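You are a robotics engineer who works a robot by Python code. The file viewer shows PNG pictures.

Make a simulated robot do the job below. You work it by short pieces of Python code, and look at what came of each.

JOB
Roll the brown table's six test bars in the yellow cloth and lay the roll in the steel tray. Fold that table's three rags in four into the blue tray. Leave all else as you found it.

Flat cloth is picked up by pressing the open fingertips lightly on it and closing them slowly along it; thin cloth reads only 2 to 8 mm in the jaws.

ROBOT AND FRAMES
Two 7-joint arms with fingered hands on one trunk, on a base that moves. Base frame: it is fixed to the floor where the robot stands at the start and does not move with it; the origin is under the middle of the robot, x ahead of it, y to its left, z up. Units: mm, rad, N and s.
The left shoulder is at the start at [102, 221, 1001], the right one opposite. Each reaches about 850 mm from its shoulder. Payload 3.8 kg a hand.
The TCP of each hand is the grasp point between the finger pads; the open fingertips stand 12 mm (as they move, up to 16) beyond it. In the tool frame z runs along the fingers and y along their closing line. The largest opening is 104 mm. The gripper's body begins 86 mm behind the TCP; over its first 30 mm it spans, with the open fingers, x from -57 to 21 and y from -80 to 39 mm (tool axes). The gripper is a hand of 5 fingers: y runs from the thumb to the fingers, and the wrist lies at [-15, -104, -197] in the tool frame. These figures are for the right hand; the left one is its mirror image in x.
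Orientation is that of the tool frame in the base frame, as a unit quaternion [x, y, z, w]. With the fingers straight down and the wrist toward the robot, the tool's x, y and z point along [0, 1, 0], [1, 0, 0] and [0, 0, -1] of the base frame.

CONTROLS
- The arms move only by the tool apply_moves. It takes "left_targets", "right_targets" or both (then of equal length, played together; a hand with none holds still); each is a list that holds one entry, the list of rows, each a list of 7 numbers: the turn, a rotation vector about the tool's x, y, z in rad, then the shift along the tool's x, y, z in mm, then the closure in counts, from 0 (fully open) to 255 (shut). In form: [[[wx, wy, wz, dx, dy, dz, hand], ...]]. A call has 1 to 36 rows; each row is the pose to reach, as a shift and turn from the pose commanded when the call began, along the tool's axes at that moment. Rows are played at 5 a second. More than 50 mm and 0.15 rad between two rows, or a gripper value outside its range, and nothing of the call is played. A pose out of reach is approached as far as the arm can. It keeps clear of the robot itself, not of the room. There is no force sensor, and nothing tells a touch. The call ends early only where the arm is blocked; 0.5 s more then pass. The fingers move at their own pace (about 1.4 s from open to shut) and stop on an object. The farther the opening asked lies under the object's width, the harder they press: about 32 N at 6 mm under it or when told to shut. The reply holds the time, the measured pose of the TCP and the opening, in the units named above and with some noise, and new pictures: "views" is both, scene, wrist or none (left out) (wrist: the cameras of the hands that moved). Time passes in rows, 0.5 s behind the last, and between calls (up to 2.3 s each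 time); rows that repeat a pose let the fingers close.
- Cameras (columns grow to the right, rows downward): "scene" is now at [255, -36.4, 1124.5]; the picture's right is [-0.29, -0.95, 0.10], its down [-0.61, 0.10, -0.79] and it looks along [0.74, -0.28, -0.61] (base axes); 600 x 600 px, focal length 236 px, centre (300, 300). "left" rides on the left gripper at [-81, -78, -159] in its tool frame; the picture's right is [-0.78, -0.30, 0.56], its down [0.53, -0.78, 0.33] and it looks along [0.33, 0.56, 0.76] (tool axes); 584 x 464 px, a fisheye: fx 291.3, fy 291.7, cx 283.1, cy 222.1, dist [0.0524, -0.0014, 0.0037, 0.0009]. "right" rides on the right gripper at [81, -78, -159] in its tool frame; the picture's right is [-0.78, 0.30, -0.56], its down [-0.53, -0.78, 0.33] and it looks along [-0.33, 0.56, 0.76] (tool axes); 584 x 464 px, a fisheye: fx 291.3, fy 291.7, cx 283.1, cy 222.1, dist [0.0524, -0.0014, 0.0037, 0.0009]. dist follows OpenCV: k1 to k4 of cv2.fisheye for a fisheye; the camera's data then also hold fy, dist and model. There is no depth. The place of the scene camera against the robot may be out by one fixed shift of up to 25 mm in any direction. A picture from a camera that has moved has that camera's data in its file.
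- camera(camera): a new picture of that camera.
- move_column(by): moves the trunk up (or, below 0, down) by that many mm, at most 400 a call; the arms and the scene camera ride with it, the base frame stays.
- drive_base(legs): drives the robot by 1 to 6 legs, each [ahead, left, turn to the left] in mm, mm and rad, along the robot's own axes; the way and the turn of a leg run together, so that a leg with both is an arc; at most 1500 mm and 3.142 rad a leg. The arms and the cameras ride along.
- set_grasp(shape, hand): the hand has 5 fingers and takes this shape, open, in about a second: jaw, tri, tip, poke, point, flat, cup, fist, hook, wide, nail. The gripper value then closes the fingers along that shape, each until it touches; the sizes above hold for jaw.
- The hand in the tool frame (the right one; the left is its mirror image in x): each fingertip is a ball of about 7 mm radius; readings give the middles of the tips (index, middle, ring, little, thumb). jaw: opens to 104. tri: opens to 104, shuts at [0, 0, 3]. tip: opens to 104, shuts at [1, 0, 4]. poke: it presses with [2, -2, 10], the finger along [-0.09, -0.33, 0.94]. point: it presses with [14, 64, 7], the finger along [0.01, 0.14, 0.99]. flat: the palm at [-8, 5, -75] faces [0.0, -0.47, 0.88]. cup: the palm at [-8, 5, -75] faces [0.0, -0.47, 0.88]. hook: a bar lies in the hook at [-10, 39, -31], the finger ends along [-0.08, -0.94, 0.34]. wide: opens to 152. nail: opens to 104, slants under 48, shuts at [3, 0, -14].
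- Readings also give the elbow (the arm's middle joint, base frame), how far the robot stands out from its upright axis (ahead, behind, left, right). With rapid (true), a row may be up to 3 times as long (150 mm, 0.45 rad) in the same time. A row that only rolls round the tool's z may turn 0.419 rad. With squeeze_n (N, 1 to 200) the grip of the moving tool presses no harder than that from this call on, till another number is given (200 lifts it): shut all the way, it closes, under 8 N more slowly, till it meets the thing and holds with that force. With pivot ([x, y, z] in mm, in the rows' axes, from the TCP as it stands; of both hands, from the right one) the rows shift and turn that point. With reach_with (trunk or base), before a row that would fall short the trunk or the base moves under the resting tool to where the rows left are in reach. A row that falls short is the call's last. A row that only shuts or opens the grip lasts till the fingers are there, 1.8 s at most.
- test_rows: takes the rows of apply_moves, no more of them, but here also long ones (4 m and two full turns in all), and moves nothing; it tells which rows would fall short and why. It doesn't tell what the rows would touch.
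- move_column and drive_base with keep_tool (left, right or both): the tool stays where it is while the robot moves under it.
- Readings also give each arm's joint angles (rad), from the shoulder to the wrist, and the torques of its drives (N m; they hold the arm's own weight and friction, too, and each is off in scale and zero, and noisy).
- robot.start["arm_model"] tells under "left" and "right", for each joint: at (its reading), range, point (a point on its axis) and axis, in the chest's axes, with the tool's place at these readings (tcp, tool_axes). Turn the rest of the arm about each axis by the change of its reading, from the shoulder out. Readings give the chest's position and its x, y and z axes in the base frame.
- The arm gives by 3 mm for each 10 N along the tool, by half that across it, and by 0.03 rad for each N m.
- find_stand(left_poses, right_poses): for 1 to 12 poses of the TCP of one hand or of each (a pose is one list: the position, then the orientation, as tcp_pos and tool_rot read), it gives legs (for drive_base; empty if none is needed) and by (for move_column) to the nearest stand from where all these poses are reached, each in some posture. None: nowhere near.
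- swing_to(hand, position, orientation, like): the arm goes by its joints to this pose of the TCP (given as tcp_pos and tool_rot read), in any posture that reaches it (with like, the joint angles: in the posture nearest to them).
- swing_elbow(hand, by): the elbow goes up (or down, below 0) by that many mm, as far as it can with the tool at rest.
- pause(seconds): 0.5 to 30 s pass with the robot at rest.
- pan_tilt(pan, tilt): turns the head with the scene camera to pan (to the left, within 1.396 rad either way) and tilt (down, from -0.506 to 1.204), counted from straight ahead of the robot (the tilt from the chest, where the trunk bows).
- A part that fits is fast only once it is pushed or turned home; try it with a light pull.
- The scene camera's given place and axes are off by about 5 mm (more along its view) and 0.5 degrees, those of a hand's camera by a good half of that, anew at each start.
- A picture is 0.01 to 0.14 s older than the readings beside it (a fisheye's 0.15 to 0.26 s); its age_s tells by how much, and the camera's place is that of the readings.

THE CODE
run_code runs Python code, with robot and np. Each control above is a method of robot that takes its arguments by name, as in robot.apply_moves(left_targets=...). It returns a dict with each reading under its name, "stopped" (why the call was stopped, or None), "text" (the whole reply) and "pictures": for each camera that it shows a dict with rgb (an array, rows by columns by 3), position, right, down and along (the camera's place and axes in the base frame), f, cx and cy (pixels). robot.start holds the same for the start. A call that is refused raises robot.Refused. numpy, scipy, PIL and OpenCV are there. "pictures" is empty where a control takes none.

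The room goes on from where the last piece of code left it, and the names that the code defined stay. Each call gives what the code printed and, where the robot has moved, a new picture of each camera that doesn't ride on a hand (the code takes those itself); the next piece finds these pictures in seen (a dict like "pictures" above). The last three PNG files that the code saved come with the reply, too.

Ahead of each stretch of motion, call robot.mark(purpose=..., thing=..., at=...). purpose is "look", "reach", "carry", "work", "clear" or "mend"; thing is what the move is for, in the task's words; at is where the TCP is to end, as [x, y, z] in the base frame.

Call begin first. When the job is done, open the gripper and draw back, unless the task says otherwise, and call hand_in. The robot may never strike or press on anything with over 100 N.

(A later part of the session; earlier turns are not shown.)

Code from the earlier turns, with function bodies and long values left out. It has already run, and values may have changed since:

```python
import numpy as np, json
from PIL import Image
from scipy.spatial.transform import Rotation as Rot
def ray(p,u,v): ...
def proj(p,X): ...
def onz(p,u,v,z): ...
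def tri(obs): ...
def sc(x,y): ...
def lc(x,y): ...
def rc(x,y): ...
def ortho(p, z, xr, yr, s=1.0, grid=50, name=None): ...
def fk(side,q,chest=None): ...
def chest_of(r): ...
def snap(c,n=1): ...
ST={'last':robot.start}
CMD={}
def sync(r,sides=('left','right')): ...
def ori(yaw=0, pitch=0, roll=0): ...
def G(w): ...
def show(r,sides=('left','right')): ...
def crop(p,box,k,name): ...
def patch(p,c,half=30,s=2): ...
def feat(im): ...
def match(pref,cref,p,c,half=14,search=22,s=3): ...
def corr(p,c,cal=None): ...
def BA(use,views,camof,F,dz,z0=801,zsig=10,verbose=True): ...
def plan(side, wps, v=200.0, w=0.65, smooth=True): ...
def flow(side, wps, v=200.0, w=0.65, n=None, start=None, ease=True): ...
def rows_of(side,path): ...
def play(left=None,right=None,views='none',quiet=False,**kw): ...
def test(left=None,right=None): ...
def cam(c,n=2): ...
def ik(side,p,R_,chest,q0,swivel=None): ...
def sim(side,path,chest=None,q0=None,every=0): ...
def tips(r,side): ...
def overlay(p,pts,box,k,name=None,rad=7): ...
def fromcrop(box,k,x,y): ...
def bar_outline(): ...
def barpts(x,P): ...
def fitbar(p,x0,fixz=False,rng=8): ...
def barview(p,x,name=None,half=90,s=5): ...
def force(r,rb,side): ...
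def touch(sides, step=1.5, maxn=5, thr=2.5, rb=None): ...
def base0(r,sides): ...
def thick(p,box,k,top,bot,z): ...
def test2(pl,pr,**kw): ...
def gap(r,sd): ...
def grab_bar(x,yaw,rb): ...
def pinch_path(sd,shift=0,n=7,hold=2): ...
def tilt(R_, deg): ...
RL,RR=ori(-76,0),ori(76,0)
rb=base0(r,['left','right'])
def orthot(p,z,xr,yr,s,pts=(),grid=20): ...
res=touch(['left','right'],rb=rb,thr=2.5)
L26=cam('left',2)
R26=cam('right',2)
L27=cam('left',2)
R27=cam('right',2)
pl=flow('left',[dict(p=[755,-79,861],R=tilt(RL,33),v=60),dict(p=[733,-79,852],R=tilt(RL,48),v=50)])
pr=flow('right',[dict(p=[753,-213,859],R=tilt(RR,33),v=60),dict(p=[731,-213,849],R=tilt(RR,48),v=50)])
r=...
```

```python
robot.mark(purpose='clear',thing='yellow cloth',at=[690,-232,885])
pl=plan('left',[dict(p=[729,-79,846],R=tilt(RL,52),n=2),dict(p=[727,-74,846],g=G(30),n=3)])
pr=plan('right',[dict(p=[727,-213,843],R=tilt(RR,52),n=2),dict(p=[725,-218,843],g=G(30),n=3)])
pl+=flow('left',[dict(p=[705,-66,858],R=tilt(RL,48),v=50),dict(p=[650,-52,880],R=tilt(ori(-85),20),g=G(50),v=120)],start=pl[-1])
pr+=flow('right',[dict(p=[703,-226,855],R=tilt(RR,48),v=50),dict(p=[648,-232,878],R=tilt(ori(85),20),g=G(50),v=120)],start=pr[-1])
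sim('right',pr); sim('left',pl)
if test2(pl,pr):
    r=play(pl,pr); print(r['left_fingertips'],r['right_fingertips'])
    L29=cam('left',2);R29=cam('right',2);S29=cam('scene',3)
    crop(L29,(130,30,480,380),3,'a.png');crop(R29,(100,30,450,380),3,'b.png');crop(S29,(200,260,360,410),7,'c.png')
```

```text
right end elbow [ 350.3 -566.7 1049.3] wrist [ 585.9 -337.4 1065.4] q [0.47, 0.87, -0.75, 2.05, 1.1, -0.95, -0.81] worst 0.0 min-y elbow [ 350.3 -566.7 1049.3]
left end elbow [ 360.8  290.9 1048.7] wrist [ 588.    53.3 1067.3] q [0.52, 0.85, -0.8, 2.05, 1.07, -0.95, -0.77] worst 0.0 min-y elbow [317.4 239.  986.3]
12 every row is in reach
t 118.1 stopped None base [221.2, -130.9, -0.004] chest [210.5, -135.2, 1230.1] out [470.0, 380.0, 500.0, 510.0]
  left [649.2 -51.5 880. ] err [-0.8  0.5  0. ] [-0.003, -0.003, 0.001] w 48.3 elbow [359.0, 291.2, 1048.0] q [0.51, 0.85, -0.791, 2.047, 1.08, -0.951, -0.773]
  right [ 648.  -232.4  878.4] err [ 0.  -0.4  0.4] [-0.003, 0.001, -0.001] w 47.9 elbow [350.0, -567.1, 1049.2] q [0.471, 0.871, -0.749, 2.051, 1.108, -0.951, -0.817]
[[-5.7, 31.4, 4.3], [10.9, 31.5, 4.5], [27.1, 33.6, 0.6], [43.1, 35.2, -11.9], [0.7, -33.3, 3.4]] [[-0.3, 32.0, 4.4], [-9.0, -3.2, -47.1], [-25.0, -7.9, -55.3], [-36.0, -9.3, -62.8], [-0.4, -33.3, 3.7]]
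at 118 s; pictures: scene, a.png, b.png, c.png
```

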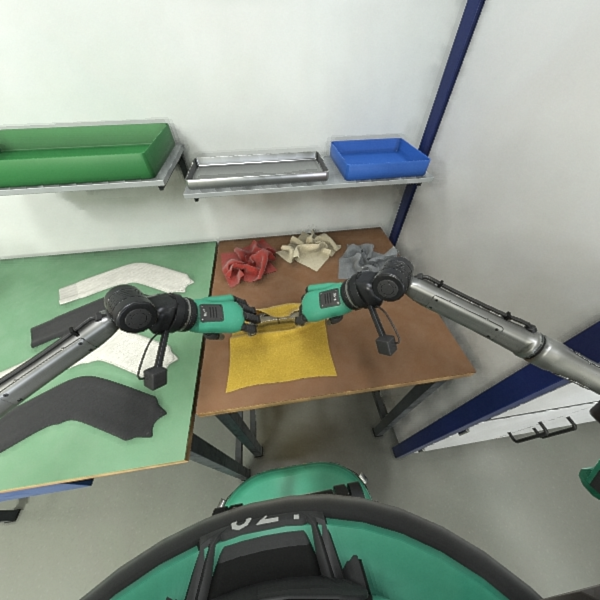

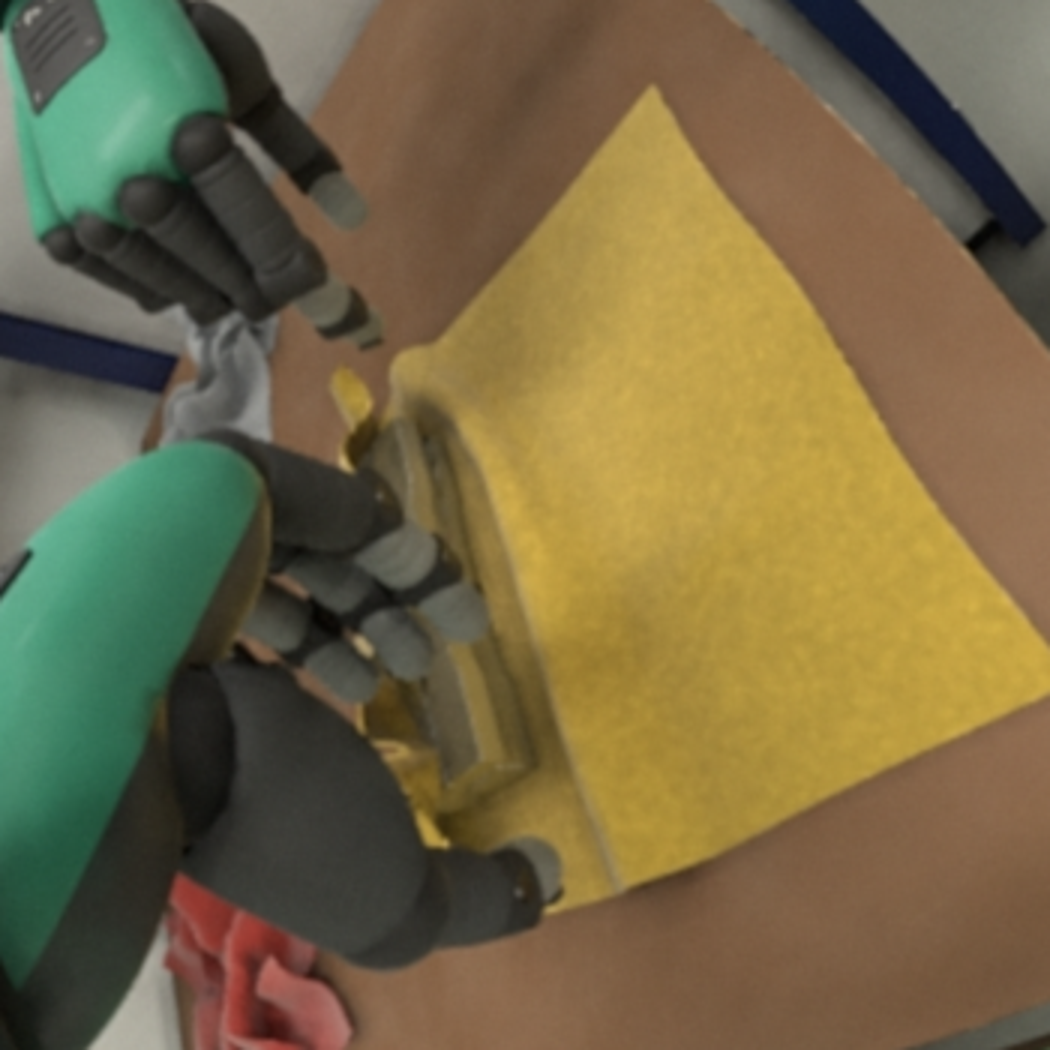

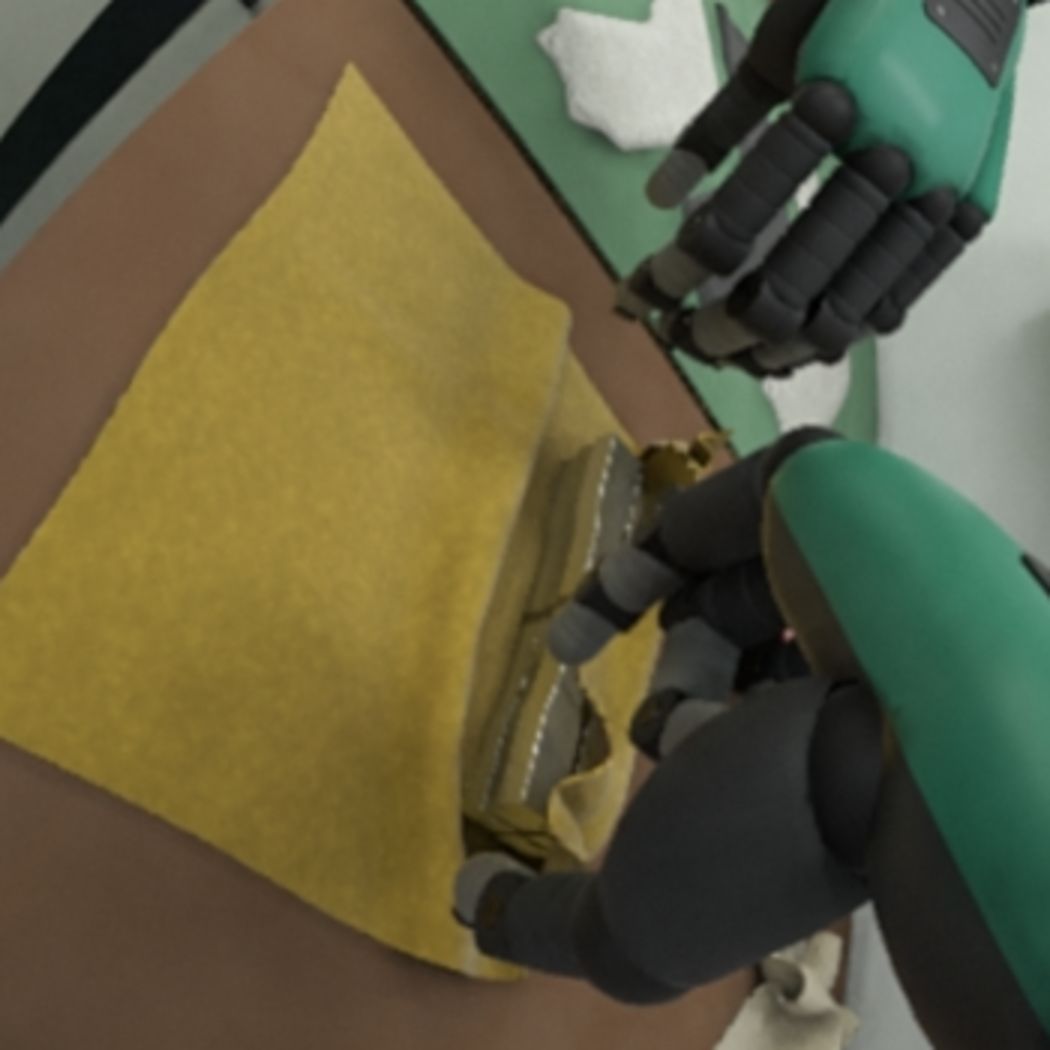

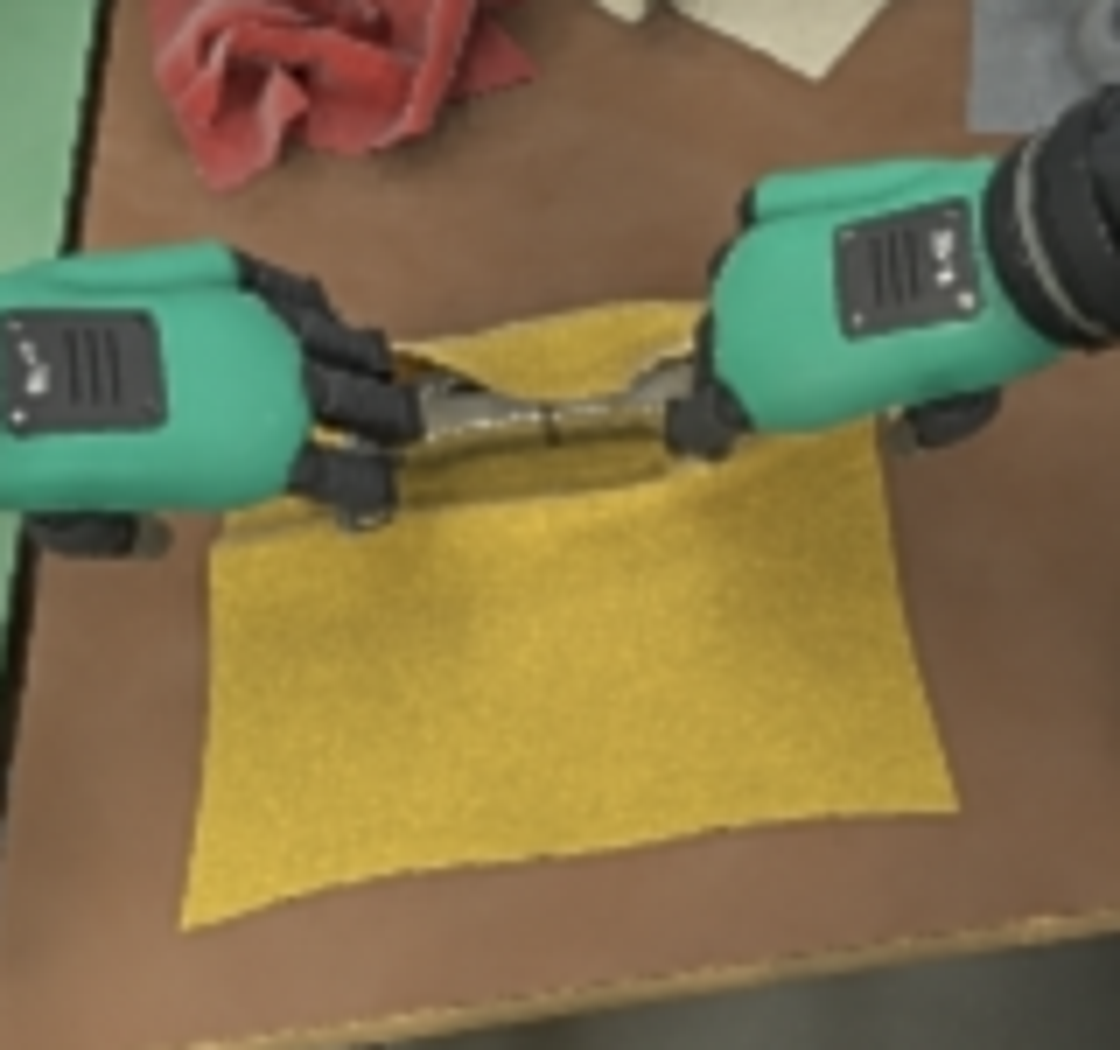

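```python
def postclear(e):
    dx=max(0,433-e[0]); dy=max(0,e[1]+622); return float(np.hypot(dx,dy))
def simr(path):
    chest=chest_of(ST['last']); q=ST['last']['right_joint angles']; m=1e9
    for p,R_,g in path:
        q,e,pts=ik('right',p,R_,chest,q)
        for t in(0,.15,.3): 
            c=postclear(pts[3]*(1-t)+pts[5]*t)+t*100
            if c<m: m=c;w=pts[3]
    print('post clearance of the elbow centre',round(m),'at',w,'end elbow',pts[3],'q',np.round(q,2).tolist(),'err',round(e,1)); return m
RLn,RRn=tilt(ori(-86,0),30),tilt(ori(86,0),30)
pl=flow('left',[dict(p=[590,-48,850],R=RLn,g=G(36)),dict(p=[566,-46,828],v=80)]); pr=flow('right',[dict(p=[590,-236,850],R=RRn,g=G(36)),dict(p=[562,-238,826],v=80)])
simr(pr); sim('left',pl); test2(pl,pr)
ortho(S29,801,(500,900),(-350,50),2.5,20,name='a.png')
```

```text
post clearance of the elbow centre 127 at [ 310.5 -587.7 1057.7] end elbow [ 272.6 -599.  1064.3] q [0.08, 1.05, -0.76, 2.27, 0.66, -0.61, -0.69] err 0.0
left end elbow [ 283.7  322.4 1057. ] wrist [ 474.1   59.2 1002.6] q [0.14, 1.01, -0.81, 2.26, 0.62, -0.64, -0.64] worst 0.2 min-y elbow [ 323.2  310.4 1053.2]
4 every row is in reach
at 118 s; pictures: scene, a.png
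```

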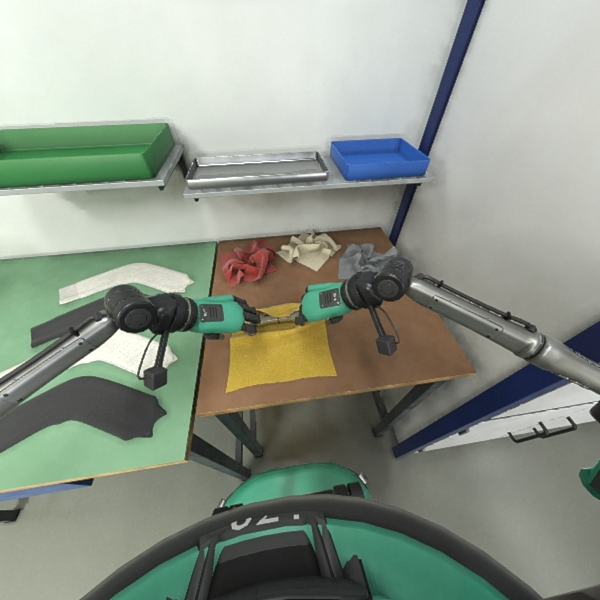

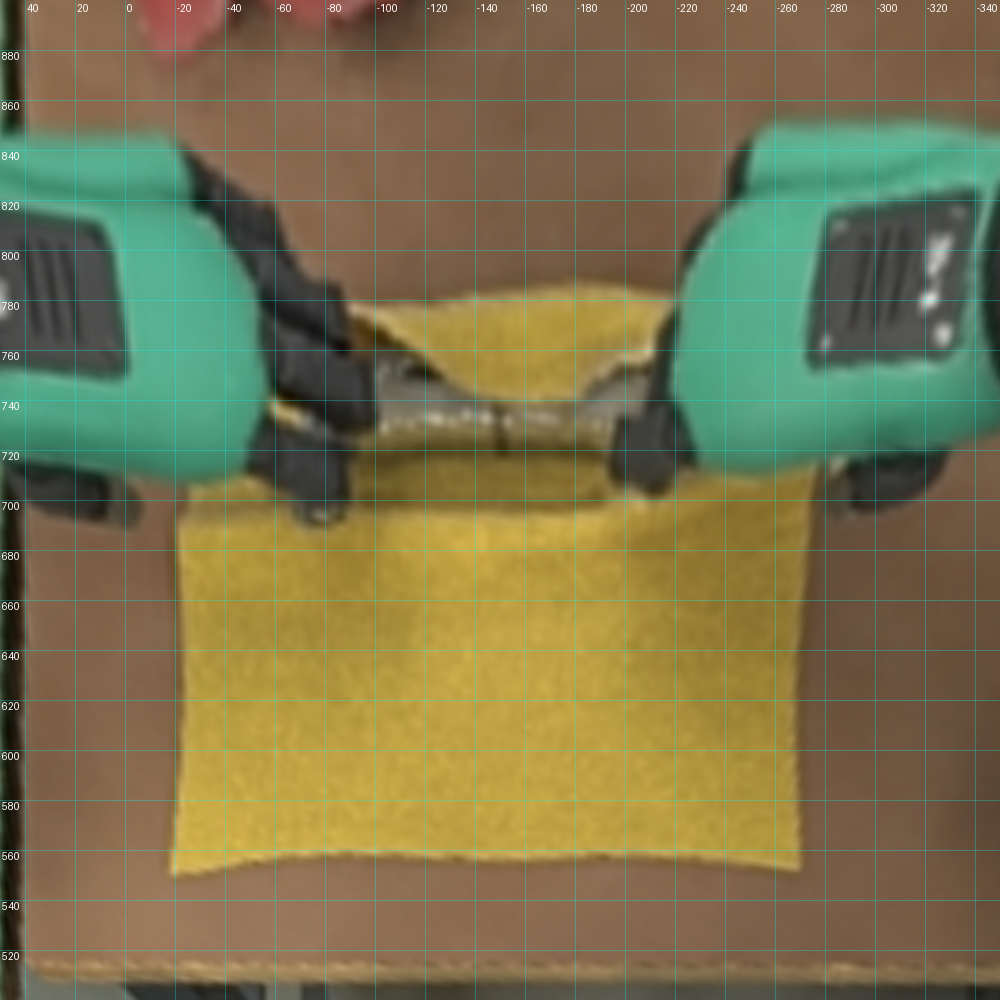

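```python
robot.mark(purpose='reach',thing='yellow cloth',at=[562,-238,812])
r=robot.set_grasp(shape='tip',hand='left'); ST['last']=r; CMD['left'][2]=0
pl=flow('left',[dict(p=[590,-48,850],R=RLn,g=G(40),t=0.8),dict(p=[563,-48,828],g=G(36),v=80)]); pr=flow('right',[dict(p=[590,-236,850],R=RRn,g=G(36),t=0.8),dict(p=[562,-238,826],v=80)])
r=play(pl,pr); rb=base0(r,['left','right']); print(r['left_fingertips'],r['right_fingertips'])
L30=cam('left',3);R30=cam('right',3);S30=cam('scene',3)
Image.fromarray(np.hstack([orthot(L30,801,(500,740),(-180,20),3.5,tips(r,'left')[[0,4]]),orthot(R30,801,(500,740),(-320,-120),3.5,tips(r,'right')[[0,4]])])).save('a.png')
crop(S30,(200,260,360,410),7,'c.png');crop(R30,(0,0,584,464),2,'b.png')
```

```text
t 121.0 stopped None base [221.2, -130.9, -0.004] chest [210.3, -135.2, 1230.0] out [370.0, 380.0, 530.0, 540.0]
  left [562.4 -48.1 828.7] err [-0.6 -0.1  0.7] [-0.001, -0.001, 0.003] w 35.5 elbow [282.9, 322.1, 1056.1] q [0.131, 1.012, -0.813, 2.276, 0.606, -0.649, -0.632]
  right [ 561.4 -238.1  825.6] err [-0.6 -0.1 -0.4] [-0.0, -0.003, -0.001] w 35.5 elbow [272.0, -598.8, 1065.1] q [0.072, 1.049, -0.756, 2.274, 0.654, -0.606, -0.684]
[[0.2, 23.4, 3.2], [9.2, -3.7, -47.5], [24.5, -6.7, -55.8], [35.7, -8.0, -62.2], [-0.2, -26.1, 3.1]] [[0.1, 25.4, 3.7], [-9.0, -3.2, -47.1], [-25.1, -7.5, -55.2], [-36.7, -8.2, -61.2], [0.2, -25.9, 2.7]]
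at 121 s; pictures: scene, a.png, c.png, b.png
```

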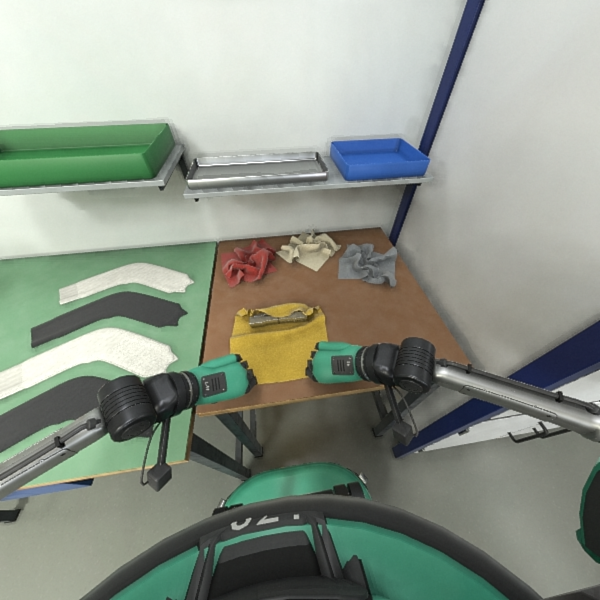

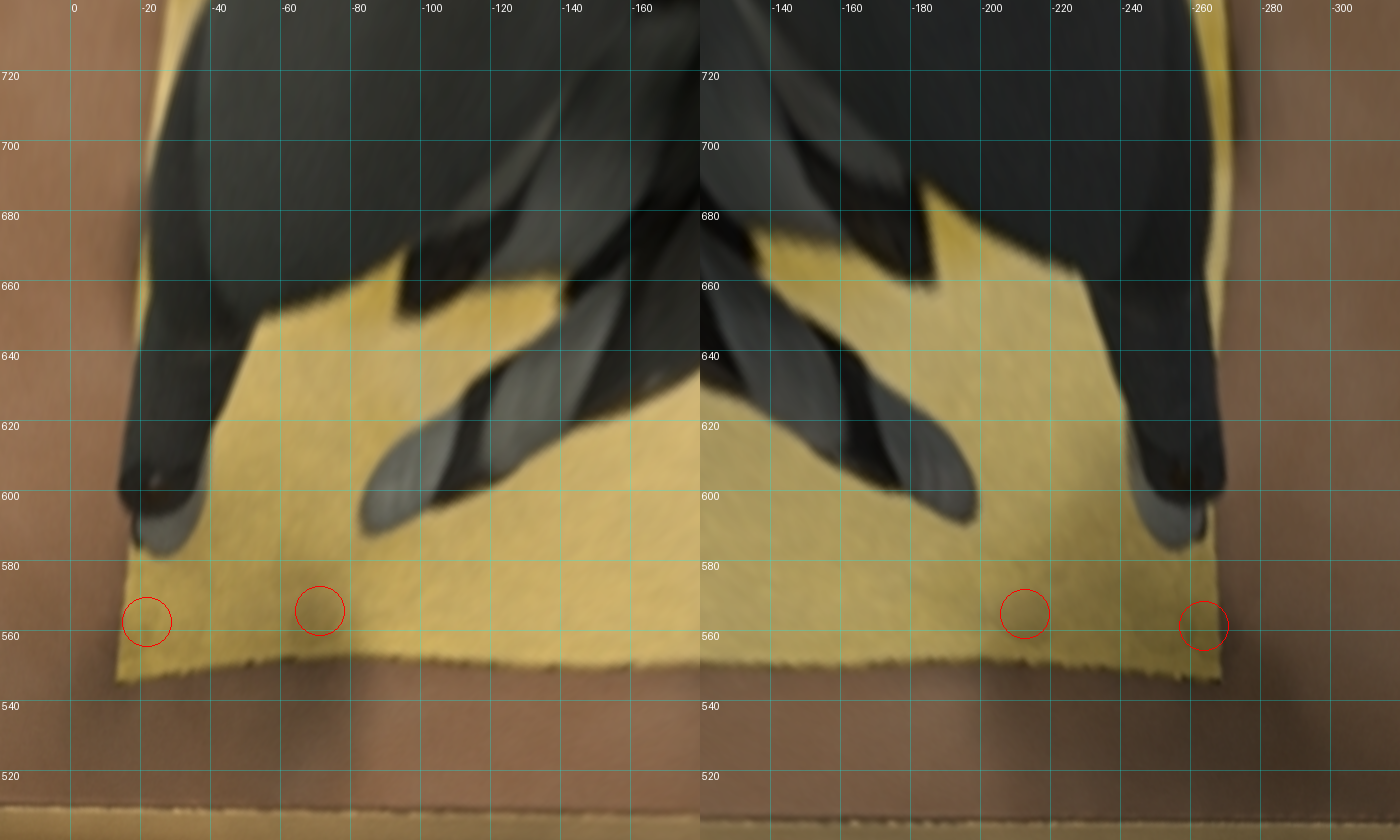

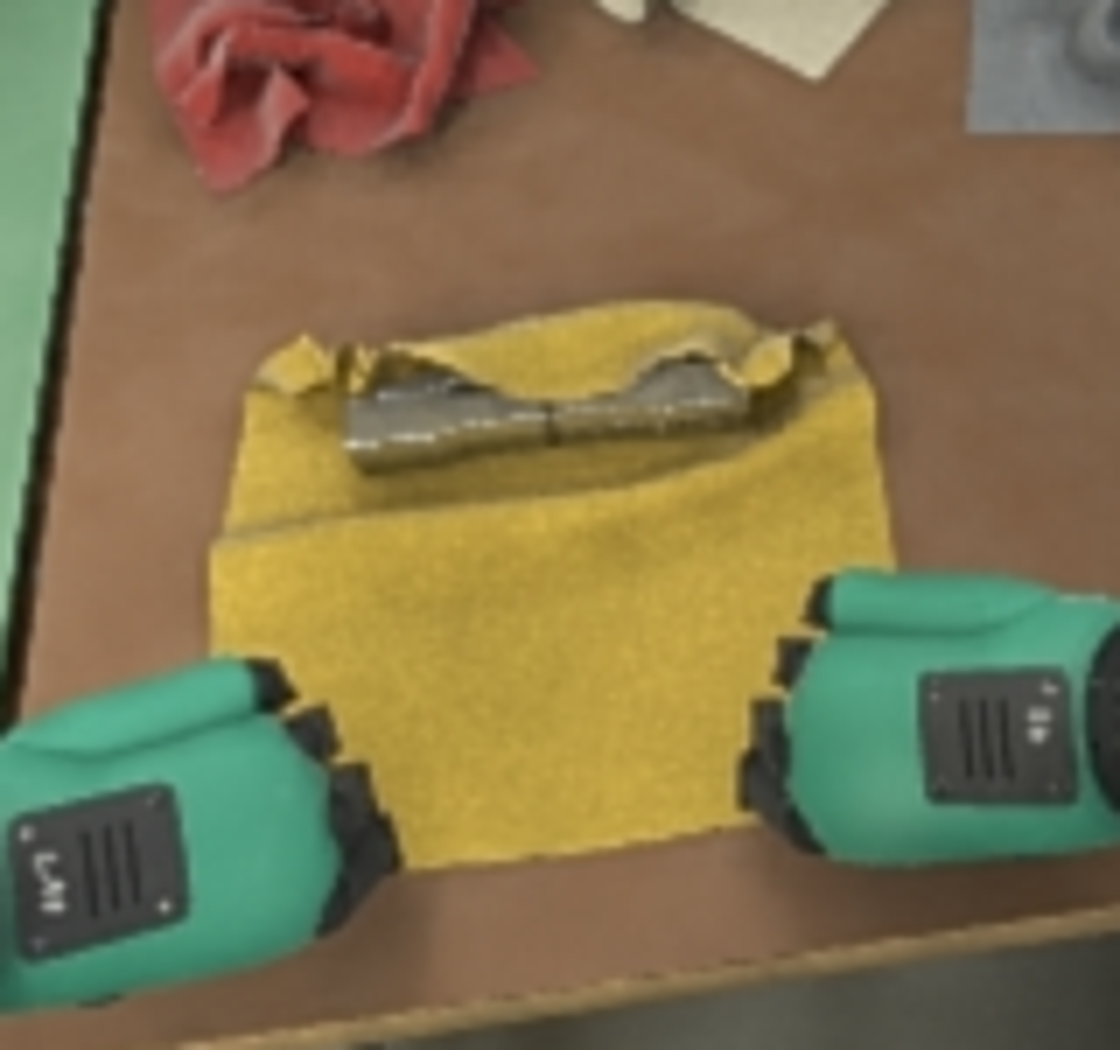

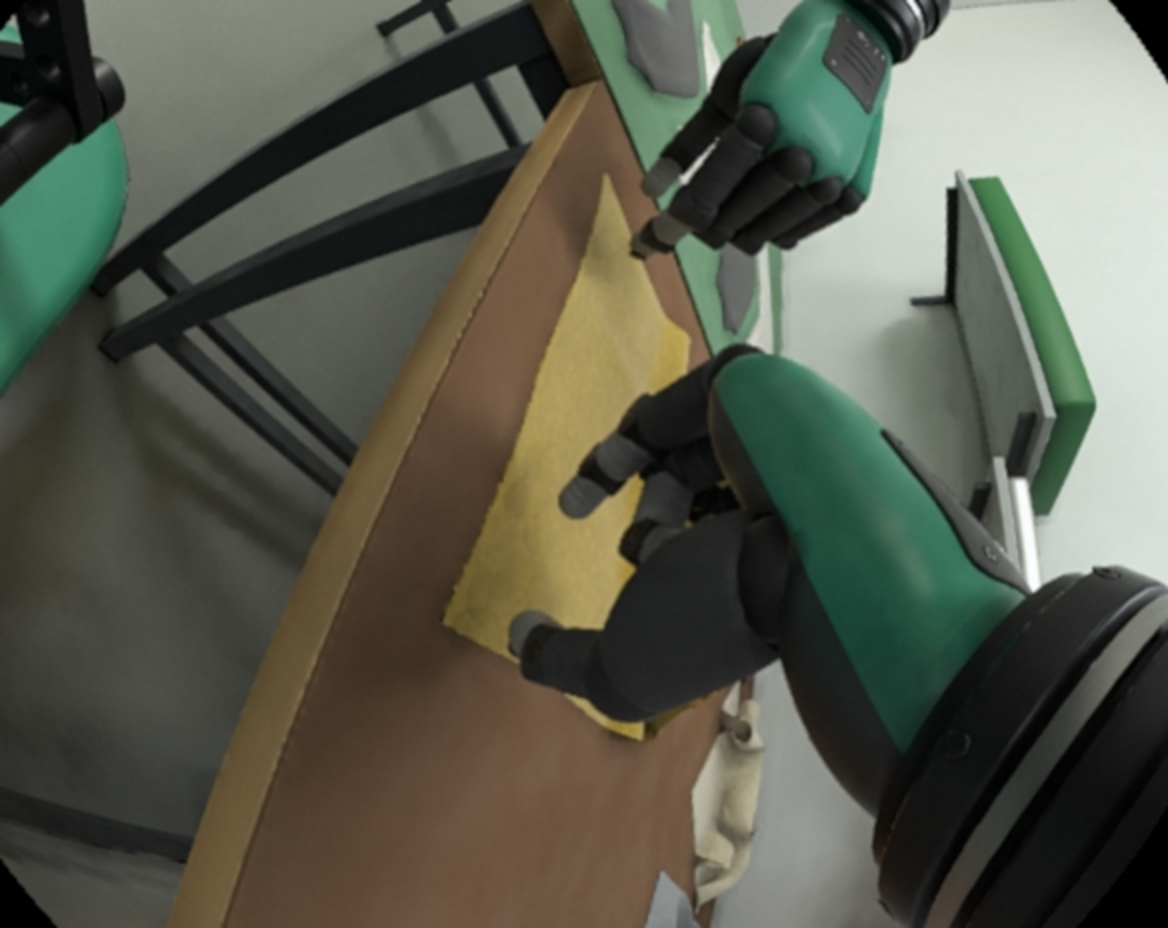

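```python
pl=plan('left',[dict(p=[560,-48,818],v=50),dict(p=[560,-48,808.5],v=25)])
pr=plan('right',[dict(p=[559,-235.5,816],v=50),dict(p=[559,-235.5,806.5],v=25)])
r=play(pl,pr,quiet=True); res=touch(['left','right'],rb=rb,thr=2.5); r=ST['last']; print(res,r['left_tcp_pos'],r['right_tcp_pos'])
robot.mark(purpose='work',thing='yellow cloth',at=[559,-219,808])
pl=plan('left',[dict(p=CMD['left'][0]+[0,-16,-0.5],g=G(0.5),n=7,hold=2)]); pr=plan('right',[dict(p=CMD['right'][0]+[0,16,-0.5],g=G(0.5),n=7,hold=2)])
r=play(pl,pr,squeeze_n=12); print(r['left_fingertips'],r['right_fingertips'],force(r,rb,'left'),force(r,rb,'right'))
L31=cam('left',2);R31=cam('right',2)
crop(L31,(130,30,480,380),3,'a.png');crop(R31,(100,30,450,380),3,'b.png')
```

```text
left z 808.5 F 3.2 +- 0.5 give 1.8 -> 3.6
   right z 806.5 F 4.0 +- 0.5 give 3.3 -> 5.0
{'left': np.float64(809.581608388168), 'right': np.float64(808.0059279770263)} [559.0, -48.1, 811.0] [557.9, -234.9, 809.4]
t 124.6 stopped None base [221.2, -130.9, -0.004] chest [209.5, -135.4, 1230.2] out [370.0, 380.0, 520.0, 520.0]
  left [559.3 -63.9 809.9] err [-0.7  0.1  1.9] [0.001, -0.002, 0.006] w 10.3 elbow [281.1, 306.8, 1037.0] q [0.12, 0.932, -0.846, 2.224, 0.536, -0.654, -0.635]
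  right [ 559.4 -219.8  809.1] err [ 0.4 -0.3  3.1] [-0.001, -0.007, -0.001] w 9.5 elbow [270.9, -582.9, 1041.9] q [0.068, 0.958, -0.791, 2.227, 0.576, -0.625, -0.686]
[[-1.7, 5.1, 2.1], [8.8, -2.1, -59.0], [24.8, -4.2, -66.7], [36.9, -5.5, -71.1], [0.6, -9.4, 0.8]] [[2.0, 5.6, 1.6], [-8.9, -1.7, -58.8], [-25.9, -4.5, -65.4], [-37.0, -4.9, -70.8], [-0.8, -10.6, 2.5]] (2.4051438613564398, 0.526782355968223) (4.193576132241107, 0.5246494007155197)
at 125 s; pictures: scene, a.png, b.png
```

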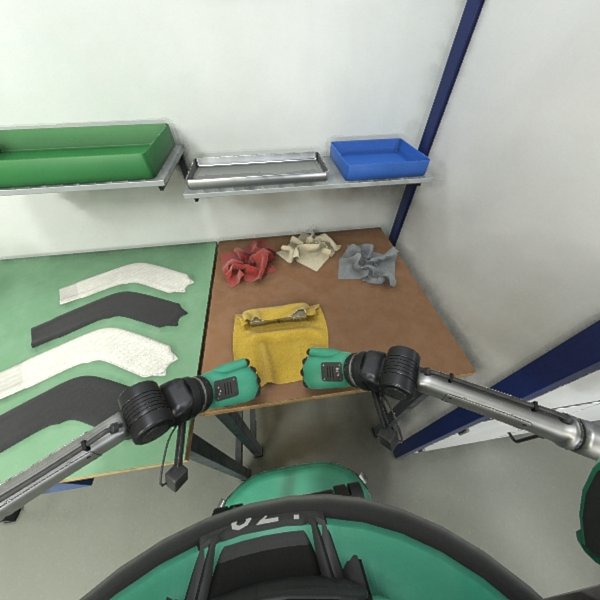

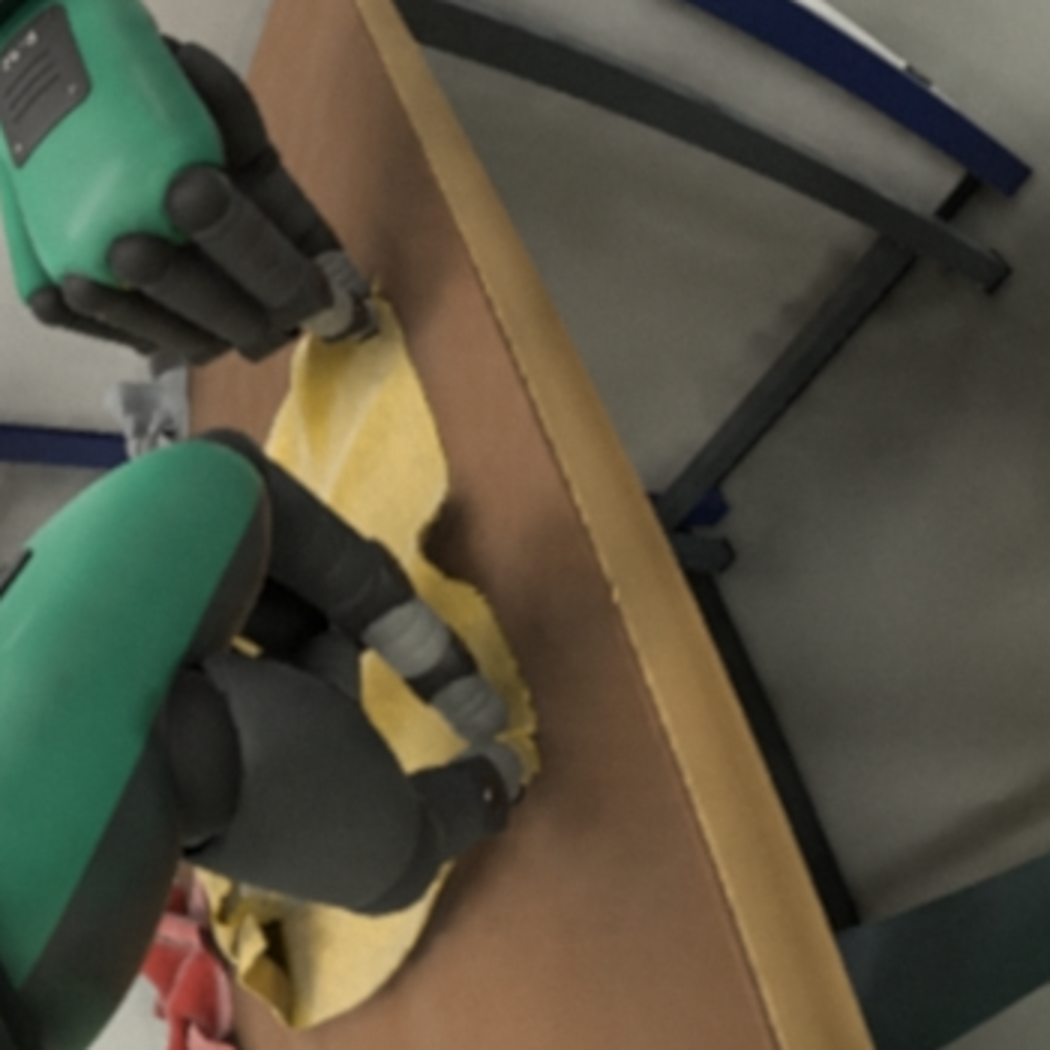

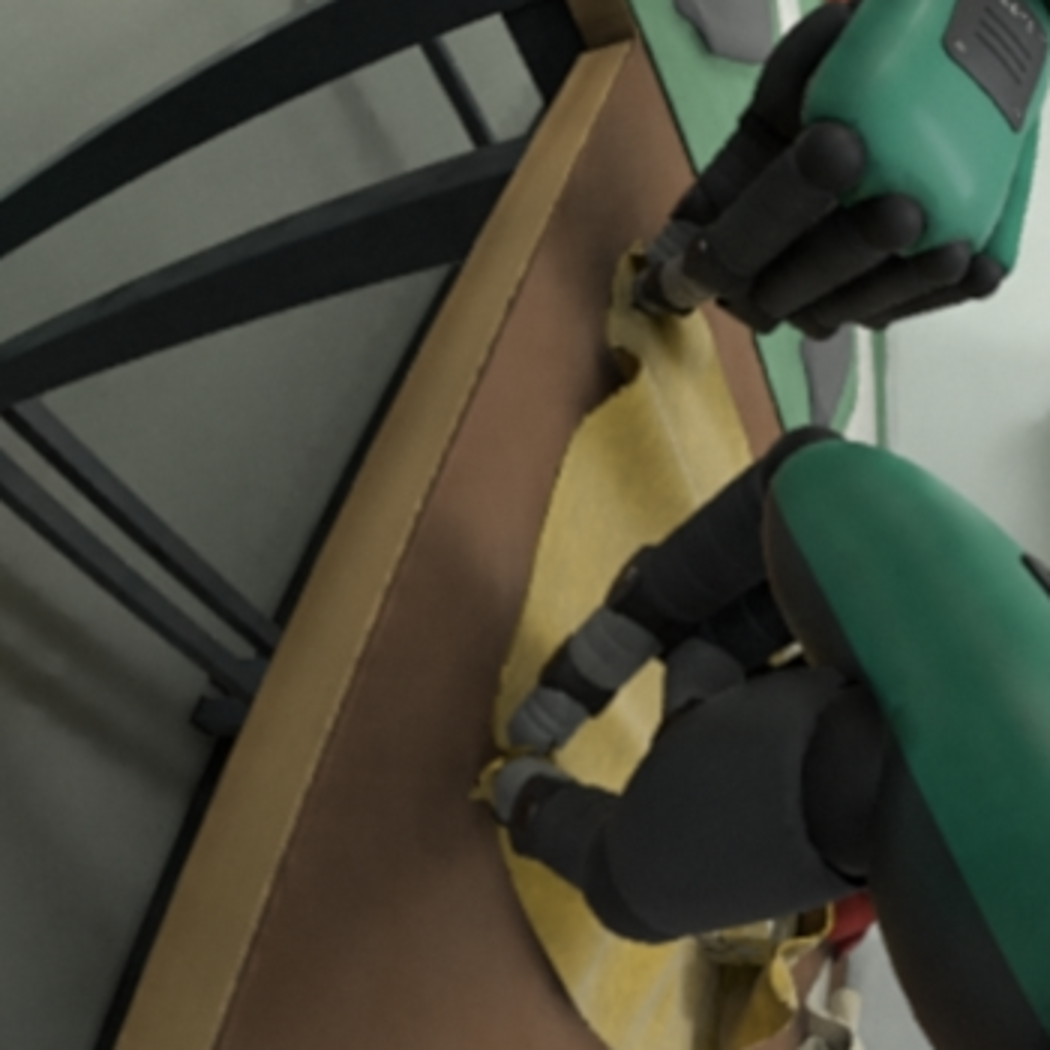

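```python
L31=cam('left',5);R31=cam('right',5)
def bright(p,box,k,name,gam=0.7):
    a=(255*(p['rgb']/255.)**gam).astype(np.uint8); Image.fromarray(a).crop(box).resize(((box[2]-box[0])*k,(box[3]-box[1])*k),Image.BICUBIC).save(name)
bright(L31,(240,190,340,320),9,'a.png');bright(R31,(270,70,370,200),9,'b.png')
```

```text
at 125 s; pictures: a.png, b.png
```

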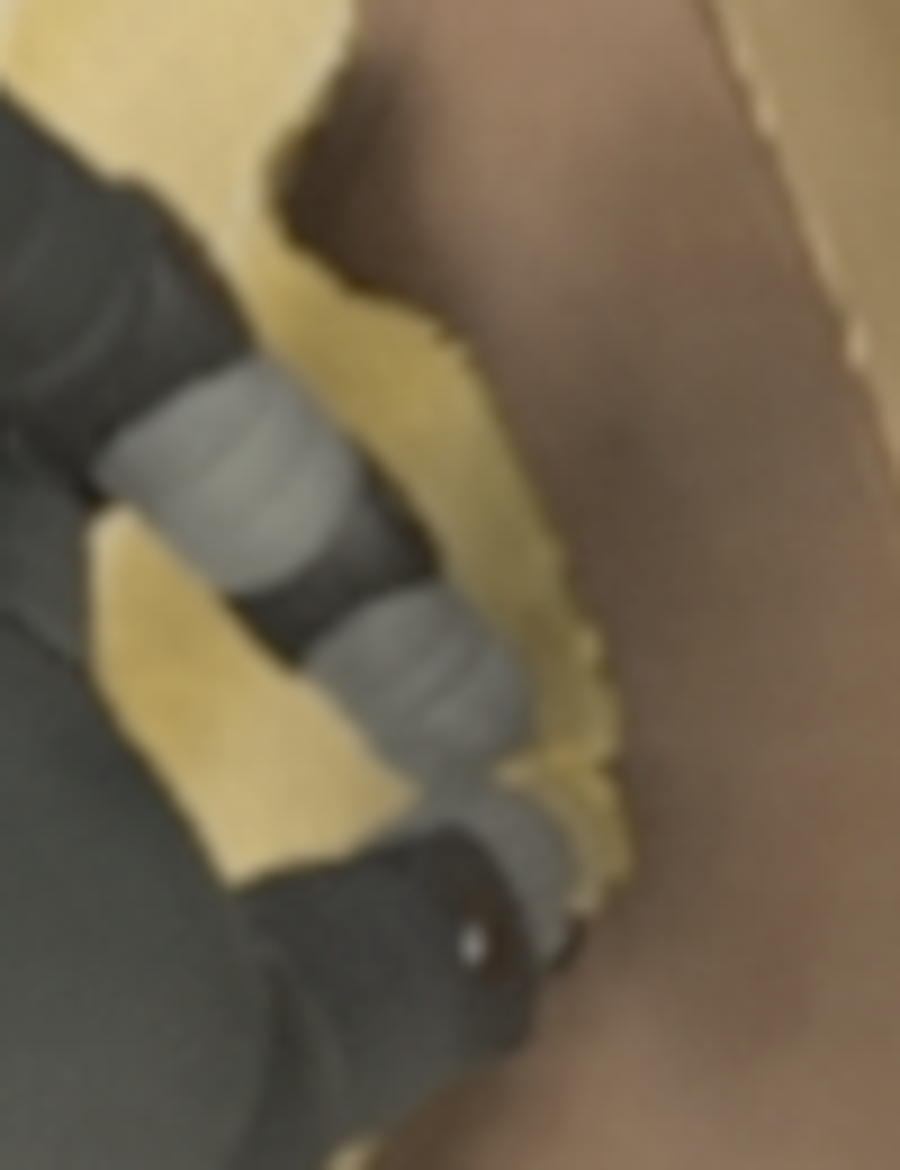

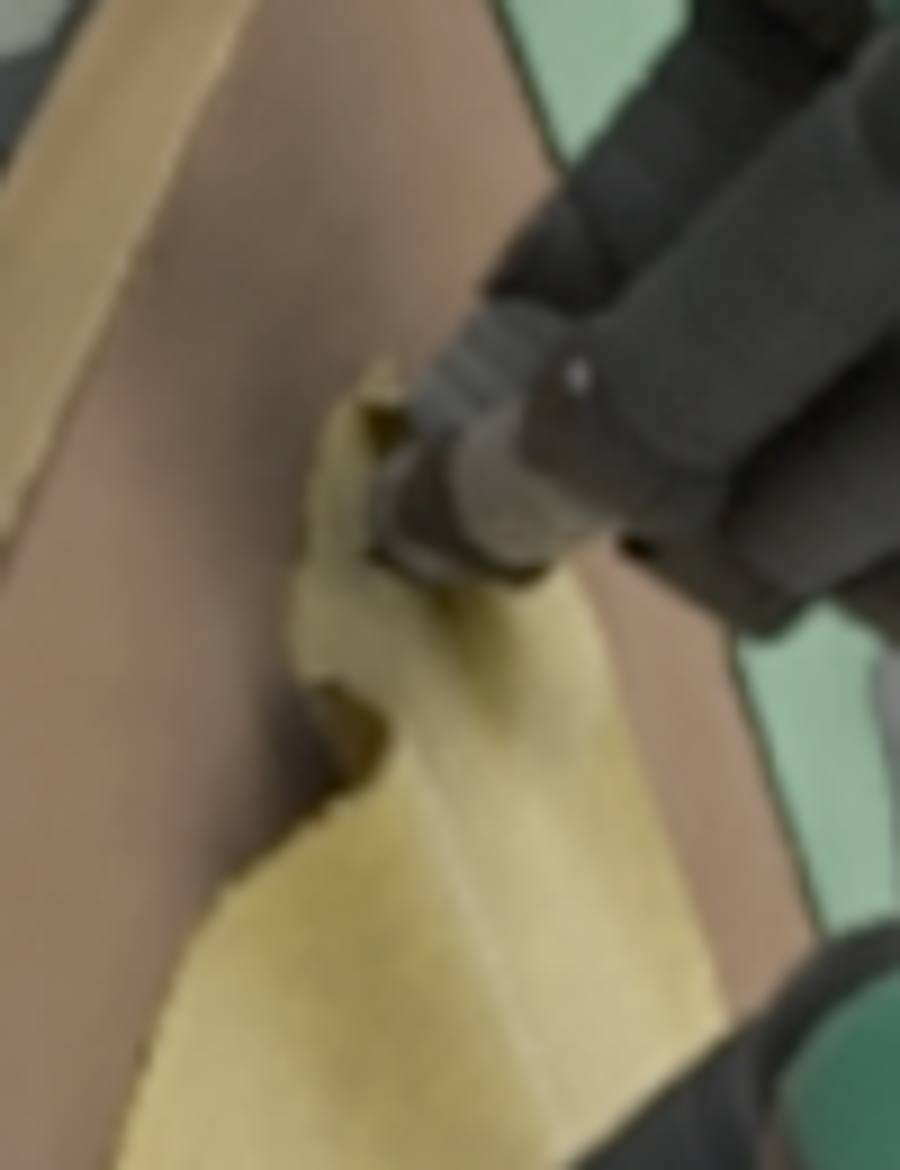

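```python
def hand(yaw,lean=0,pitch=0):
    # closing line level, at yaw; lean about the closing line (>0: fingers point to the right of the closing line seen from above... )
    Rr=ori(yaw,0); ax=Rr.apply([0,1,0])
    return Rot.from_rotvec(-ax*np.radians(lean))*Rr*Rot.from_euler('x',-pitch,degrees=True)
print(hand(86,30).apply([0,0,1]),hand(-86,-30).apply([0,0,1]),np.round(hand(-86,-30,-1).apply([0,1,0]),3).tolist())
robot.mark(purpose='mend',thing='yellow cloth',at=[560,-68,808])
RLn=hand(-88,-30,-1.0)
pl=plan('left',[dict(p=[560,-50.5,809],g=G(44),n=5),dict(p=[560,-50.5,807],R=RLn,n=1,hold=1)])
r=play(left=pl); print(r['left_fingertips'],force(r,rb,'left'),tips(r,'left')[[0,4]])
L32=cam('left',3); bright(L32,(220,150,360,350),6,'a.png')
Image.fromarray(orthot(L32,801,(500,740),(-180,20),3.5,tips(r,'left')[[0,4]])).save('b.png')
```

```text
[ 0.5 -0.  -0.9] [ 0.5  0.  -0.9] [0.078, -0.997, -0.015]
t 127.0 stopped None base [221.2, -130.9, -0.004] chest [209.6, -135.6, 1230.2] out [370.0, 380.0, 520.0, 520.0]
  left [559.8 -51.5 810.1] err [-0.2 -1.   3.1] [-0.004, 0.003, -0.007] w 39.0 elbow [282.1, 312.8, 1044.0] q [0.131, 0.962, -0.846, 2.236, 0.545, -0.677, -0.646]
[[-1.3, 18.9, 2.2], [7.4, -4.0, -49.9], [24.7, -7.1, -57.1], [36.0, -7.6, -64.5], [-0.1, -26.0, 1.7]] (5.562196644554658, 0.5420350764237147) [[560.7 -70.4 807.4]
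 [559.3 -25.5 808.8]]
at 128 s; pictures: scene, a.png, b.png
```

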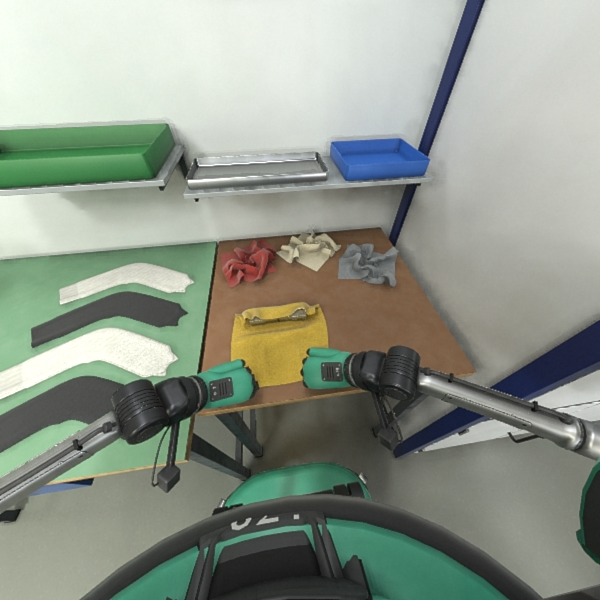

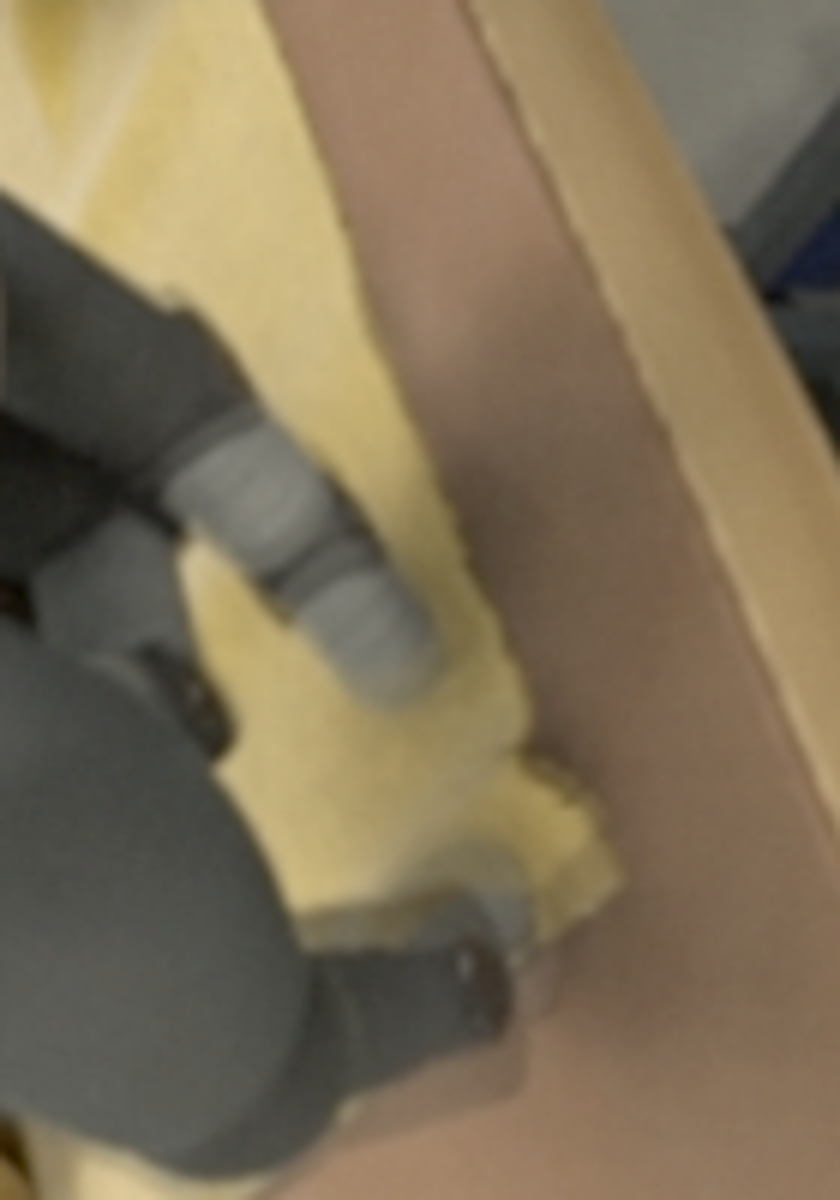

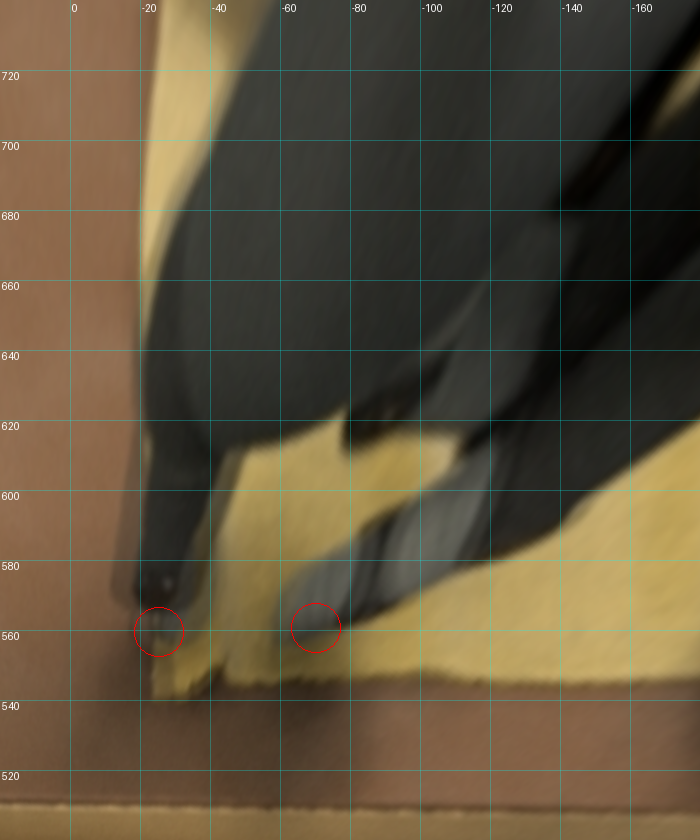

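```python
L32=cam('left',3); bright(L32,(220,150,360,350),6,'a.png'); R32=cam('right',3); bright(R32,(250,50,370,200),7,'b.png')
```

```text
at 128 s; pictures: a.png, b.png
```

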